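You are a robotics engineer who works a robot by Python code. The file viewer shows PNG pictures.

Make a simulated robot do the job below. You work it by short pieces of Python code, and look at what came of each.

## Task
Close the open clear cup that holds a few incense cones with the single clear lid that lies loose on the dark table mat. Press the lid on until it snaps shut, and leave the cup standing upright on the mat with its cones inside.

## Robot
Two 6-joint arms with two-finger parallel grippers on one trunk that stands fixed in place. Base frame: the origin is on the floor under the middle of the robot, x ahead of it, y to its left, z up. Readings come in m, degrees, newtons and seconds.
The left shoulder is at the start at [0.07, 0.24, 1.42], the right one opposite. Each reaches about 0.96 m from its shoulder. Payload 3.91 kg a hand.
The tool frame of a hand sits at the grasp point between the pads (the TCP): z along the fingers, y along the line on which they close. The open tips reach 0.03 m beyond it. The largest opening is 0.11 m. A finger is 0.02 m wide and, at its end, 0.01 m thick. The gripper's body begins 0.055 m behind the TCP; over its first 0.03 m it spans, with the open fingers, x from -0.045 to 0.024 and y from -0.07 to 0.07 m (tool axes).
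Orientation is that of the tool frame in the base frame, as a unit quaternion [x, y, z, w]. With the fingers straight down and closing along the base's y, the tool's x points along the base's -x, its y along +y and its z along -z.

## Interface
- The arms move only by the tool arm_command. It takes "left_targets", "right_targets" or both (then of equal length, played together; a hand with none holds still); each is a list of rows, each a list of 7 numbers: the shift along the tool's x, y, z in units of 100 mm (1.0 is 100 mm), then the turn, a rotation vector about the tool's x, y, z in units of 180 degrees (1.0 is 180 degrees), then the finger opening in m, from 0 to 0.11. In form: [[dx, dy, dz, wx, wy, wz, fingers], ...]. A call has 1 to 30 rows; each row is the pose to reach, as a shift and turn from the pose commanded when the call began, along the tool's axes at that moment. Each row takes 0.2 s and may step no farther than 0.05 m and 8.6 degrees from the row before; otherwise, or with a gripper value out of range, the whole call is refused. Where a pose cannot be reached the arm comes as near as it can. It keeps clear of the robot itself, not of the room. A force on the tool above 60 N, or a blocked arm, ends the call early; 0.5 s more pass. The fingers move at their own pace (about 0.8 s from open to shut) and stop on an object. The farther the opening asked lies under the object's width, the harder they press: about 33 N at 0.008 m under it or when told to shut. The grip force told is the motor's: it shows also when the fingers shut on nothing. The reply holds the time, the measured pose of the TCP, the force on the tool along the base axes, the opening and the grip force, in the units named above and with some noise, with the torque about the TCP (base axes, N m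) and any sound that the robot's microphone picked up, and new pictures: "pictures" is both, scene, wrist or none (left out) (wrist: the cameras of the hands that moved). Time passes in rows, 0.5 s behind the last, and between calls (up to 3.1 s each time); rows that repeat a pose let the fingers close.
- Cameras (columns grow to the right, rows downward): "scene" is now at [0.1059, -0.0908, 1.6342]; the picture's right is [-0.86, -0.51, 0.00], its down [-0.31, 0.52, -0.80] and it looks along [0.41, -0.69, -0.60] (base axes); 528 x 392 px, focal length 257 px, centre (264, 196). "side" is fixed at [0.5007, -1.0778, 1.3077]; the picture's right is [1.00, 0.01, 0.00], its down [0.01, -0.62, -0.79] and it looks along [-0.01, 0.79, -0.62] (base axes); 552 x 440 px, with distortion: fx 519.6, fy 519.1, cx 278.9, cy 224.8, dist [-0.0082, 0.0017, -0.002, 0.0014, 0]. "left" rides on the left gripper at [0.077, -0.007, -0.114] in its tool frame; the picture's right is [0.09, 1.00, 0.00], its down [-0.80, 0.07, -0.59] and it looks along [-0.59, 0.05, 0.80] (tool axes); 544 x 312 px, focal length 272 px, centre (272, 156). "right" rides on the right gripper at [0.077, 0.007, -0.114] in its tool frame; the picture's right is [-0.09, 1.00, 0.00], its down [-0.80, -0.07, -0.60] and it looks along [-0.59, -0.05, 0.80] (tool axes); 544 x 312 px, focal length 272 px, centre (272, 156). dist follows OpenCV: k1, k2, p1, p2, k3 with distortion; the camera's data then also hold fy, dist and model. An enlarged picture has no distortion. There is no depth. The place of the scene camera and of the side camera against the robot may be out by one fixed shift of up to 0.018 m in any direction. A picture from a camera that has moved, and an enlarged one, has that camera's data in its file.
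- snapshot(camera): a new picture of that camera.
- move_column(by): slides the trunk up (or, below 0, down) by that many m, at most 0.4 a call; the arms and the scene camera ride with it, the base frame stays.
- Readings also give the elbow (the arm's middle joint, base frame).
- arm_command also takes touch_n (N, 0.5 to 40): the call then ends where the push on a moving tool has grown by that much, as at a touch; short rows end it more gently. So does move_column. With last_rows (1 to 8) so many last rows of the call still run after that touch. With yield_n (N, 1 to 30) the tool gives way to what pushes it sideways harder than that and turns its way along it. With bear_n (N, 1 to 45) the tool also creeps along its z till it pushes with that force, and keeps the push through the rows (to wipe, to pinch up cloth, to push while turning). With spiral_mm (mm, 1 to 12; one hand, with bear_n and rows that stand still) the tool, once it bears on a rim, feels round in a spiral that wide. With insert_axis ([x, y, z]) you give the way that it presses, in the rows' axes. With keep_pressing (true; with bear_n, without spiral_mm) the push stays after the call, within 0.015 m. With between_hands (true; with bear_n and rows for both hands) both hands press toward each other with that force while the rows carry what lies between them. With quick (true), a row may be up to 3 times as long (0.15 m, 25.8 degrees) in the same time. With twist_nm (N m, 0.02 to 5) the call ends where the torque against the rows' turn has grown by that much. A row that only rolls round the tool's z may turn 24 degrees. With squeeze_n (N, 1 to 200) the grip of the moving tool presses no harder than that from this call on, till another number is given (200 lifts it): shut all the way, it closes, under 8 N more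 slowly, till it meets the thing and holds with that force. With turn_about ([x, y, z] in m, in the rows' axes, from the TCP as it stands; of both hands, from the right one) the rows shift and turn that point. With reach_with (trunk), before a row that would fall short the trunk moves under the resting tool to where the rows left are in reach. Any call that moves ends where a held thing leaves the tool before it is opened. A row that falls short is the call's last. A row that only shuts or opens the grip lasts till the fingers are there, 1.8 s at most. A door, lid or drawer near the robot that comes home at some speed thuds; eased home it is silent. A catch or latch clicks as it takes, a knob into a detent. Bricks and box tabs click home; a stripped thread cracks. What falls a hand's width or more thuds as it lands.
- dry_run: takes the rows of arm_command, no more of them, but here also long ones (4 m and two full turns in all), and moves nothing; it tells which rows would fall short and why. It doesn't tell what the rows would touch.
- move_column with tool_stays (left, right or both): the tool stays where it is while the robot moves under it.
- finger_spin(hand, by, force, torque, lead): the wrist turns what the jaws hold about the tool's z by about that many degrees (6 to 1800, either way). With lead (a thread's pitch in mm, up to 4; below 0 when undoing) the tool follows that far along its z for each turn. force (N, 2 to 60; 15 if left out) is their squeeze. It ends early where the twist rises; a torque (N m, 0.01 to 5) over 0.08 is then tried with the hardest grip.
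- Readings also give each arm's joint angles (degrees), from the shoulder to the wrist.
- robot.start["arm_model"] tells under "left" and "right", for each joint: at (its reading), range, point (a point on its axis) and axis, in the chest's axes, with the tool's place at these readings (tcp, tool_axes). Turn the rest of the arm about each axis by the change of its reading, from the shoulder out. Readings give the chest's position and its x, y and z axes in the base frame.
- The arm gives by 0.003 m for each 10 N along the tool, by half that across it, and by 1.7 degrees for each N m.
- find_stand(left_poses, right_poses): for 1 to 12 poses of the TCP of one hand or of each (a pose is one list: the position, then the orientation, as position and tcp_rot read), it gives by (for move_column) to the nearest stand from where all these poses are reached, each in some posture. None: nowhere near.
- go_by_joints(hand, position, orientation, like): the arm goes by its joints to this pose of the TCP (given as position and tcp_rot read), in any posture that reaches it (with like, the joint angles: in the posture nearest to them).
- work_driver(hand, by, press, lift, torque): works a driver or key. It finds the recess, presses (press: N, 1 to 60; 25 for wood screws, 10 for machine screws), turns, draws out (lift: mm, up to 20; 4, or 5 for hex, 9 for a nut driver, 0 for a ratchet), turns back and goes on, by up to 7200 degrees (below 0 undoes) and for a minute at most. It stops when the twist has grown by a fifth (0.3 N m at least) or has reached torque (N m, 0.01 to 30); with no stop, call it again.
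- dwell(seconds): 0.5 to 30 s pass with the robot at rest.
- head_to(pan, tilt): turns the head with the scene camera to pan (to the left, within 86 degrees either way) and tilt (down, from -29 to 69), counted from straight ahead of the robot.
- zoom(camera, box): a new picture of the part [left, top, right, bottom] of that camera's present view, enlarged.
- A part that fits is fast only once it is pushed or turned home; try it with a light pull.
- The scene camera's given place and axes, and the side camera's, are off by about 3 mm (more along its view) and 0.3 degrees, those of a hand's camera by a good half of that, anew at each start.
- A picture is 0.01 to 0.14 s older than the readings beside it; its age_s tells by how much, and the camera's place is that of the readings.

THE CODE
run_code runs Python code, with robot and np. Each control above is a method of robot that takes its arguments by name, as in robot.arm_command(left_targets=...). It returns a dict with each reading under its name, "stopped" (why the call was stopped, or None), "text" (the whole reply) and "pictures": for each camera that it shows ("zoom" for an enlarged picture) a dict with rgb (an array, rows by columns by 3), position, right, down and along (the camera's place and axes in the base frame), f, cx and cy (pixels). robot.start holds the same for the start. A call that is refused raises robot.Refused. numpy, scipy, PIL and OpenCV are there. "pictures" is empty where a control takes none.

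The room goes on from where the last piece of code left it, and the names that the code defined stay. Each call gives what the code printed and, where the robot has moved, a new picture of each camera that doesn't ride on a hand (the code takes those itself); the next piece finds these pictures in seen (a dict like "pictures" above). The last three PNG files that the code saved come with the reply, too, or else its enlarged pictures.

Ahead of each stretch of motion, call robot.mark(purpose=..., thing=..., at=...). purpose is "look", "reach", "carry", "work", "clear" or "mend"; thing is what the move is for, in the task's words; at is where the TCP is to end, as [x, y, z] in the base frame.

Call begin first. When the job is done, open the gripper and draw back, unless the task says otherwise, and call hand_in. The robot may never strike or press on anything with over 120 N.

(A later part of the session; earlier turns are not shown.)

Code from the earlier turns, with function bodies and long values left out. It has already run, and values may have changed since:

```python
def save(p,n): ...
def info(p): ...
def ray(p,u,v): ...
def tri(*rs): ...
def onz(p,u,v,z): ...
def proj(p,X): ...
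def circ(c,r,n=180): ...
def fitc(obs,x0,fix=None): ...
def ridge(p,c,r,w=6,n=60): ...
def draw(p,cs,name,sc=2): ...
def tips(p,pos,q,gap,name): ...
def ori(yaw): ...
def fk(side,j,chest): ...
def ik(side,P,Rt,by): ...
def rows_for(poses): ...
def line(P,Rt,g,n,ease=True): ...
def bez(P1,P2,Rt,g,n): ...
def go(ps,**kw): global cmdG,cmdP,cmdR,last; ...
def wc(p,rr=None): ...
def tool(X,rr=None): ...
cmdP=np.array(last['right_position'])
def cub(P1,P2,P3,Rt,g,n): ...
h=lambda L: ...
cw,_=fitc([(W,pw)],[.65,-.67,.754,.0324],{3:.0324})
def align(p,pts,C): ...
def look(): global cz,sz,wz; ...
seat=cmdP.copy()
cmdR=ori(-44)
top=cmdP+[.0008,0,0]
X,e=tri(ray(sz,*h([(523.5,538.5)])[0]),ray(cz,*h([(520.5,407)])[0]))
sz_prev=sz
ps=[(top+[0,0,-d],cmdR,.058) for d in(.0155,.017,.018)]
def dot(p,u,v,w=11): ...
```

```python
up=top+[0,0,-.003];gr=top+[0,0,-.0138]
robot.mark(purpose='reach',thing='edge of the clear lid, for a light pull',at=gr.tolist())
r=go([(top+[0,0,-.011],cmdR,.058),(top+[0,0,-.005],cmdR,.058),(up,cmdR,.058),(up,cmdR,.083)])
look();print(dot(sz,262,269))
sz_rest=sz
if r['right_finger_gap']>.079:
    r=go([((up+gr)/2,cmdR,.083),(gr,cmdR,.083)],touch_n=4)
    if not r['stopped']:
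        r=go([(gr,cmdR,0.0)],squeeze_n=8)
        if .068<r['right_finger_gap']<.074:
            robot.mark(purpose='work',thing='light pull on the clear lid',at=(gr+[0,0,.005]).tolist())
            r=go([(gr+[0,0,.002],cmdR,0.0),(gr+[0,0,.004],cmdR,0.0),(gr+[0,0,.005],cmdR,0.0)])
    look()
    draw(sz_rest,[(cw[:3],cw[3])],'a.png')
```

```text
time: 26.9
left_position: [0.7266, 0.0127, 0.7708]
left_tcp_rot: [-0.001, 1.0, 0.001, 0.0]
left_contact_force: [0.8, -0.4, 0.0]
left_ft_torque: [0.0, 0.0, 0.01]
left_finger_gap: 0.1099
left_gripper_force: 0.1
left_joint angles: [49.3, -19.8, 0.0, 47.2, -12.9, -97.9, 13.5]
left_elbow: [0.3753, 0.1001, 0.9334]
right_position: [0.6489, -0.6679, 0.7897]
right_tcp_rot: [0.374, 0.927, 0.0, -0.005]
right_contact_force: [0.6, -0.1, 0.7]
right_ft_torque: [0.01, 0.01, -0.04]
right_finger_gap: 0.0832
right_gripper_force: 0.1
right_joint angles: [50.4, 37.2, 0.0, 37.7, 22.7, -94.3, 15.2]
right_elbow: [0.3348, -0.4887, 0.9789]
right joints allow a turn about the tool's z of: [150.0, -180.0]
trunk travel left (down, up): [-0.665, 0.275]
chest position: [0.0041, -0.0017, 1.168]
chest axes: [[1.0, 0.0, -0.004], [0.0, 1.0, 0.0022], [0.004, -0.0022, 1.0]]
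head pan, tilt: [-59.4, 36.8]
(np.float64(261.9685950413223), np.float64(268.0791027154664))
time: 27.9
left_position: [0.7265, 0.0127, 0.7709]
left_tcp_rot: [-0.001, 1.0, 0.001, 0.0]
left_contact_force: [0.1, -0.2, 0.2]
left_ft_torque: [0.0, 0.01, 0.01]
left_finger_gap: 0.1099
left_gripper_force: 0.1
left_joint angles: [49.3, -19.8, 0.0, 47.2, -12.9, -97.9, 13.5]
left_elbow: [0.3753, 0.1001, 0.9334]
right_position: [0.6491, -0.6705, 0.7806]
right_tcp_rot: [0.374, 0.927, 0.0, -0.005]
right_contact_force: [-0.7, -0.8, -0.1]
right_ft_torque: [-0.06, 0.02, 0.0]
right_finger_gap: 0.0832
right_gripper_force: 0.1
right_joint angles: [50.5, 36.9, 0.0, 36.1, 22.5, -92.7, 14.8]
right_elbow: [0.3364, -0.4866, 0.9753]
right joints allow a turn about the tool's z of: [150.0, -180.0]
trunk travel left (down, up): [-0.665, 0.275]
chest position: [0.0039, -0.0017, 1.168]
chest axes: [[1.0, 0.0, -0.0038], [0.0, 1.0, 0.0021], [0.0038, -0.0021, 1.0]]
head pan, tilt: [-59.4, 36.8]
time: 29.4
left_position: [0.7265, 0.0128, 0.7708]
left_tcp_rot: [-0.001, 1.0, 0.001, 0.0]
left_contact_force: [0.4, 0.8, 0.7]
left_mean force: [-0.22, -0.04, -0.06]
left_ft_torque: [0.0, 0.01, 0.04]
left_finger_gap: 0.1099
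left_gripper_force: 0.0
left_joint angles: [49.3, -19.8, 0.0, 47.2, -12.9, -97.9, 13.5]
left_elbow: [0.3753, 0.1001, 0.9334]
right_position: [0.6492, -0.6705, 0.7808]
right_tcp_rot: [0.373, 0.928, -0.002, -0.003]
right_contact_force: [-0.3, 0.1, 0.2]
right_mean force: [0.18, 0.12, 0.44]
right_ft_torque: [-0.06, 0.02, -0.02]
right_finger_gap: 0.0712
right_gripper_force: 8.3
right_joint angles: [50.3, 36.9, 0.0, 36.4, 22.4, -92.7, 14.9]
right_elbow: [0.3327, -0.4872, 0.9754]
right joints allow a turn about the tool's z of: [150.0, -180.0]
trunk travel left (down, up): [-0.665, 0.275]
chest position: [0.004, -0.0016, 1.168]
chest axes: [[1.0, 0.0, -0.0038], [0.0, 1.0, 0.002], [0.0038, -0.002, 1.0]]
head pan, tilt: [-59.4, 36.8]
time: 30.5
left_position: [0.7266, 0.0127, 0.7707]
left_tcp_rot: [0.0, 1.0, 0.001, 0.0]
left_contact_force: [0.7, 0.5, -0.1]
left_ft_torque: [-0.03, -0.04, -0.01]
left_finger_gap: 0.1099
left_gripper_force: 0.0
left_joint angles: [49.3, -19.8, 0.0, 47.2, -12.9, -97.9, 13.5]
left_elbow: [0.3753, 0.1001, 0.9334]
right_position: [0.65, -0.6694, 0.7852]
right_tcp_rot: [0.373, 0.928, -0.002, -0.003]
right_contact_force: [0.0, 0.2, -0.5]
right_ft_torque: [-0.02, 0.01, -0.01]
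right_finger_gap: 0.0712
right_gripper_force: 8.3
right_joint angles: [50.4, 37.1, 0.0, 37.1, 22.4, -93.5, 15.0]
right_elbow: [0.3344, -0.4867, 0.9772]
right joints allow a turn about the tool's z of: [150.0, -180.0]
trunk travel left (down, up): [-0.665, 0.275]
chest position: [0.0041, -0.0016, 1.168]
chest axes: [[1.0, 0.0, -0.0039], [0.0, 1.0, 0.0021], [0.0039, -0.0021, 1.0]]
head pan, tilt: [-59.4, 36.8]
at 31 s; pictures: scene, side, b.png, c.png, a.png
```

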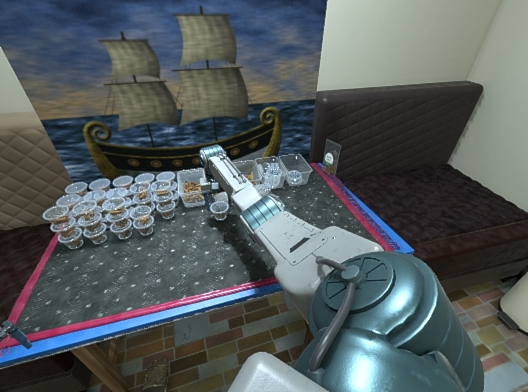

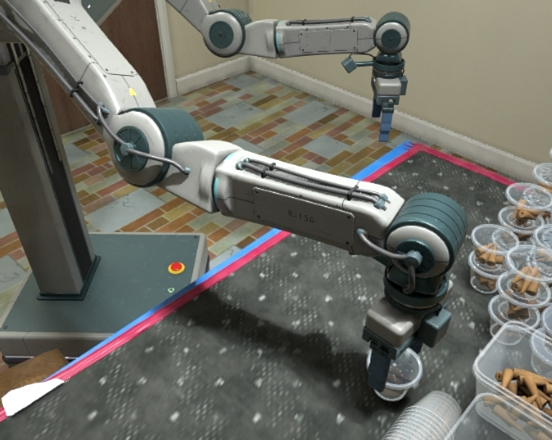

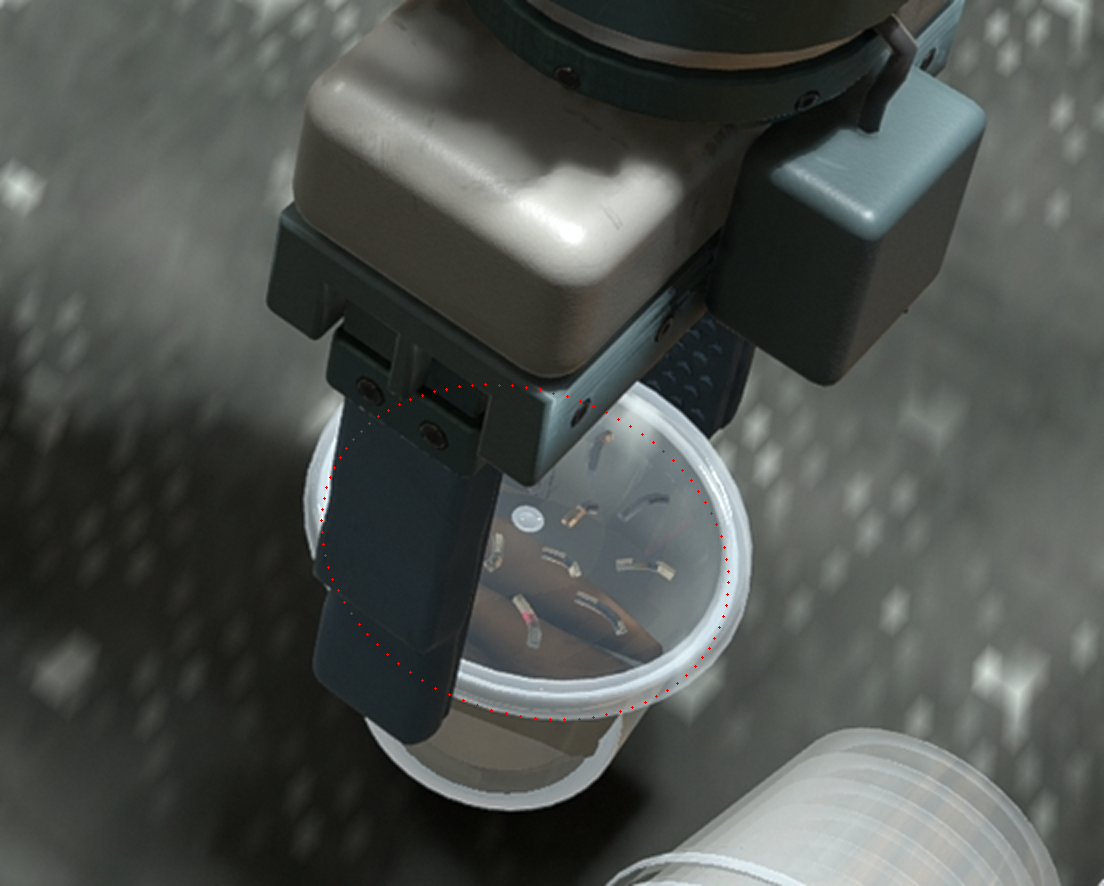

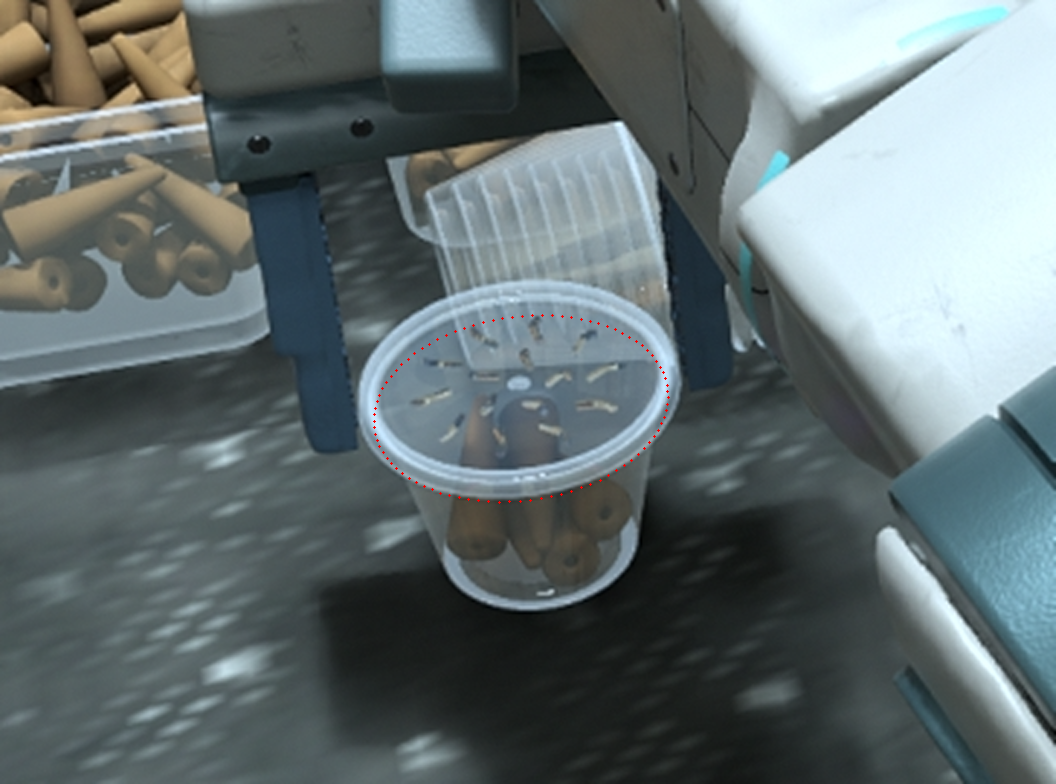

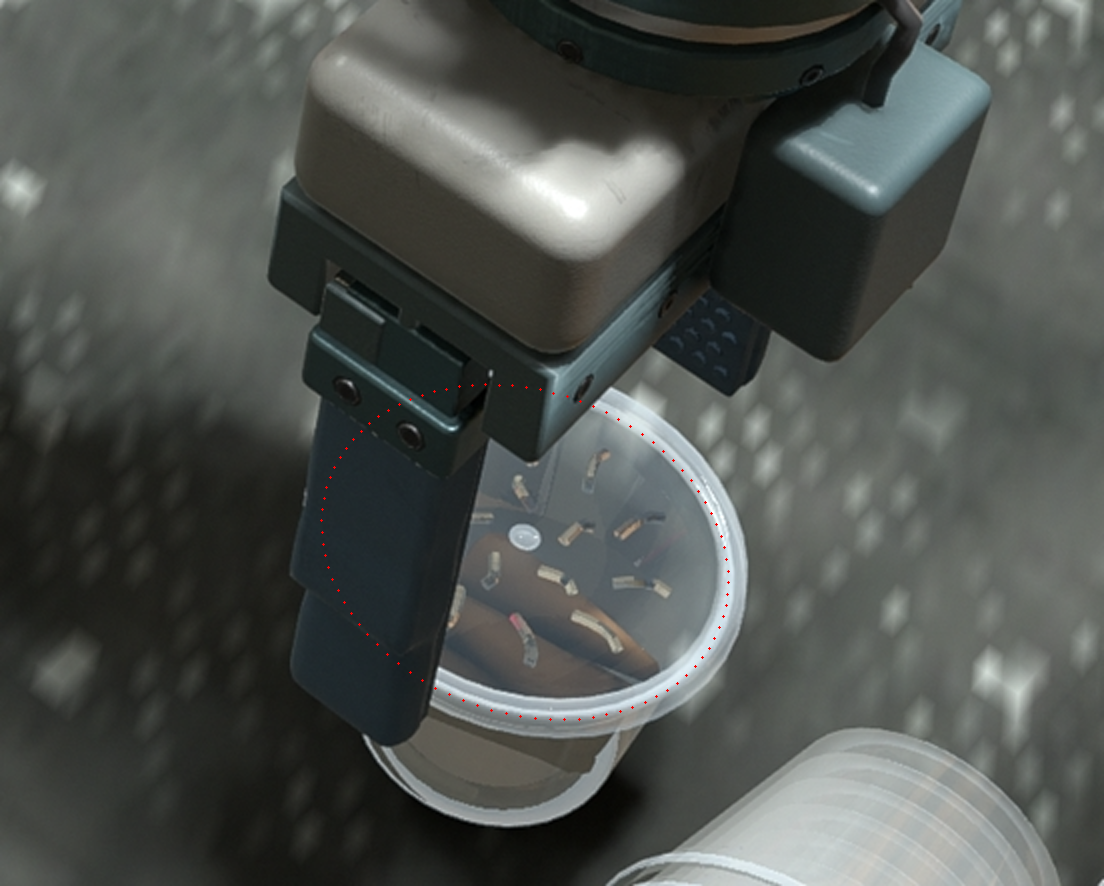

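```python
robot.mark(purpose='carry',thing='closed cup back onto the mat',at=gr.tolist())
r=go([(gr+[0,0,d],cmdR,0.0) for d in(.003,.001,-.0006)],touch_n=3)
cmdR=ori(-44);p0=cmdP.copy();end=p0+[-.07,.06,.12]
robot.mark(purpose='clear',thing='closed cup',at=end.tolist())
ps=[(p0,cmdR,.092)]+cub(p0+[0,0,.06],p0+[-.02,.02,.11],end,cmdR,.092,8)
t=robot.dry_run(right_targets=rows_for(ps))['text'];print(t)
if t.startswith('every'):
    r=go(ps)
    f1=robot.zoom(camera='side',box=[350,335,440,415])['pictures']['zoom'];draw(f1,[],'a.png')
    f2=robot.zoom(camera='right',box=[150,60,390,198])['pictures']['zoom'];draw(f2,[],'b.png')
```

```text
time: 31.5
left_position: [0.7265, 0.0127, 0.7708]
left_tcp_rot: [0.0, 1.0, 0.001, 0.0]
left_contact_force: [-0.7, -0.3, 0.3]
left_ft_torque: [0.0, 0.02, 0.03]
left_finger_gap: 0.1099
left_gripper_force: 0.1
left_joint angles: [49.3, -19.8, 0.0, 47.2, -12.9, -97.9, 13.5]
left_elbow: [0.3753, 0.1001, 0.9334]
right_position: [0.65, -0.6698, 0.7798]
right_tcp_rot: [0.373, 0.928, -0.002, -0.003]
right_contact_force: [0.1, -0.7, 0.8]
right_ft_torque: [0.02, -0.01, -0.01]
right_finger_gap: 0.0712
right_gripper_force: 8.6
right_joint angles: [50.5, 36.9, 0.0, 36.1, 22.2, -92.6, 14.8]
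right_elbow: [0.3348, -0.485, 0.9763]
right joints allow a turn about the tool's z of: [150.0, -180.0]
trunk travel left (down, up): [-0.665, 0.275]
chest position: [0.004, -0.0016, 1.168]
chest axes: [[1.0, 0.0, -0.0038], [0.0, 1.0, 0.0021], [0.0038, -0.0021, 1.0]]
head pan, tilt: [-59.4, 36.8]
every row is in reach
time: 34.3
left_position: [0.7267, 0.0128, 0.7707]
left_tcp_rot: [0.0, 1.0, 0.001, 0.0]
left_contact_force: [0.1, 1.2, 0.2]
left_ft_torque: [0.01, 0.02, -0.02]
left_finger_gap: 0.1099
left_gripper_force: 0.1
left_joint angles: [49.3, -19.7, 0.0, 47.0, -12.9, -97.8, 13.5]
left_elbow: [0.3759, 0.1027, 0.9307]
right_position: [0.5805, -0.6097, 0.8973]
right_tcp_rot: [0.373, 0.928, 0.0, 0.0]
right_contact_force: [0.0, 0.0, 0.6]
right_ft_torque: [0.04, -0.01, -0.01]
right_finger_gap: 0.0926
right_gripper_force: 0.0
right_joint angles: [35.6, 45.7, 0.0, 76.7, 40.1, -115.5, 33.2]
right_elbow: [0.2519, -0.5329, 0.9479]
right joints allow a turn about the tool's z of: [0.0, 0.0]
trunk travel left (down, up): [-0.665, 0.275]
chest position: [0.0037, -0.0016, 1.168]
chest axes: [[1.0, 0.0, -0.0036], [0.0, 1.0, 0.0021], [0.0036, -0.0021, 1.0]]
head pan, tilt: [-59.4, 36.8]
at 34 s; pictures: scene, side, a.png, b.png
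```

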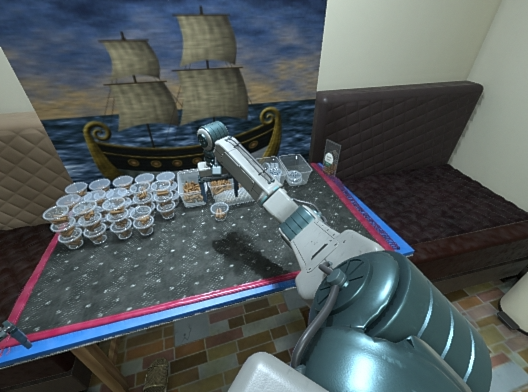

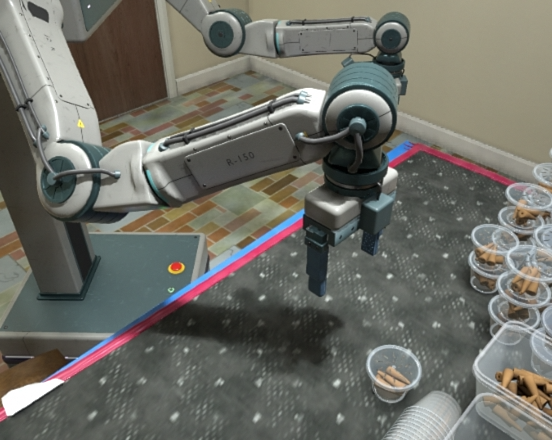

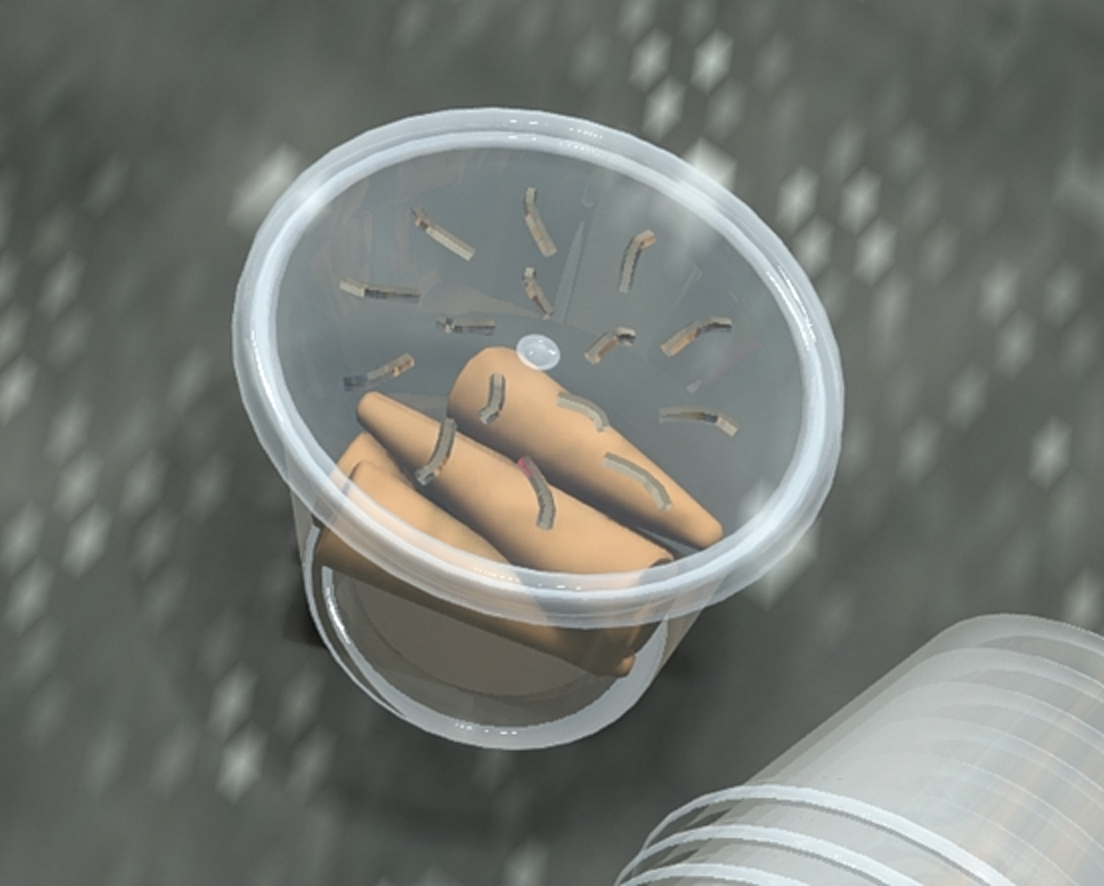

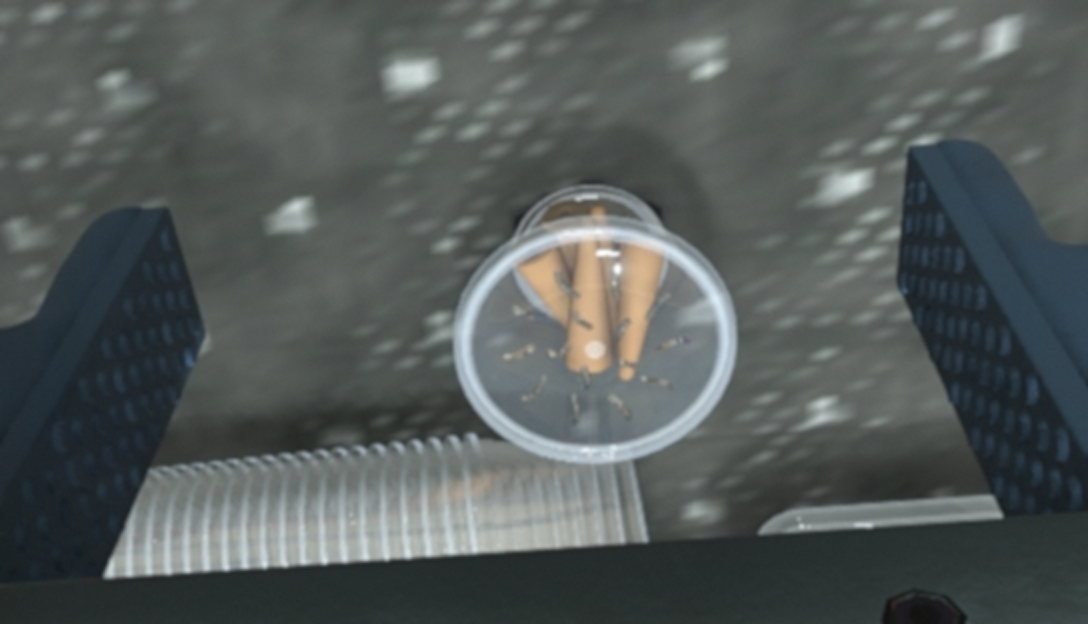

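Request:
hand_in()

```text
Handed in.
```

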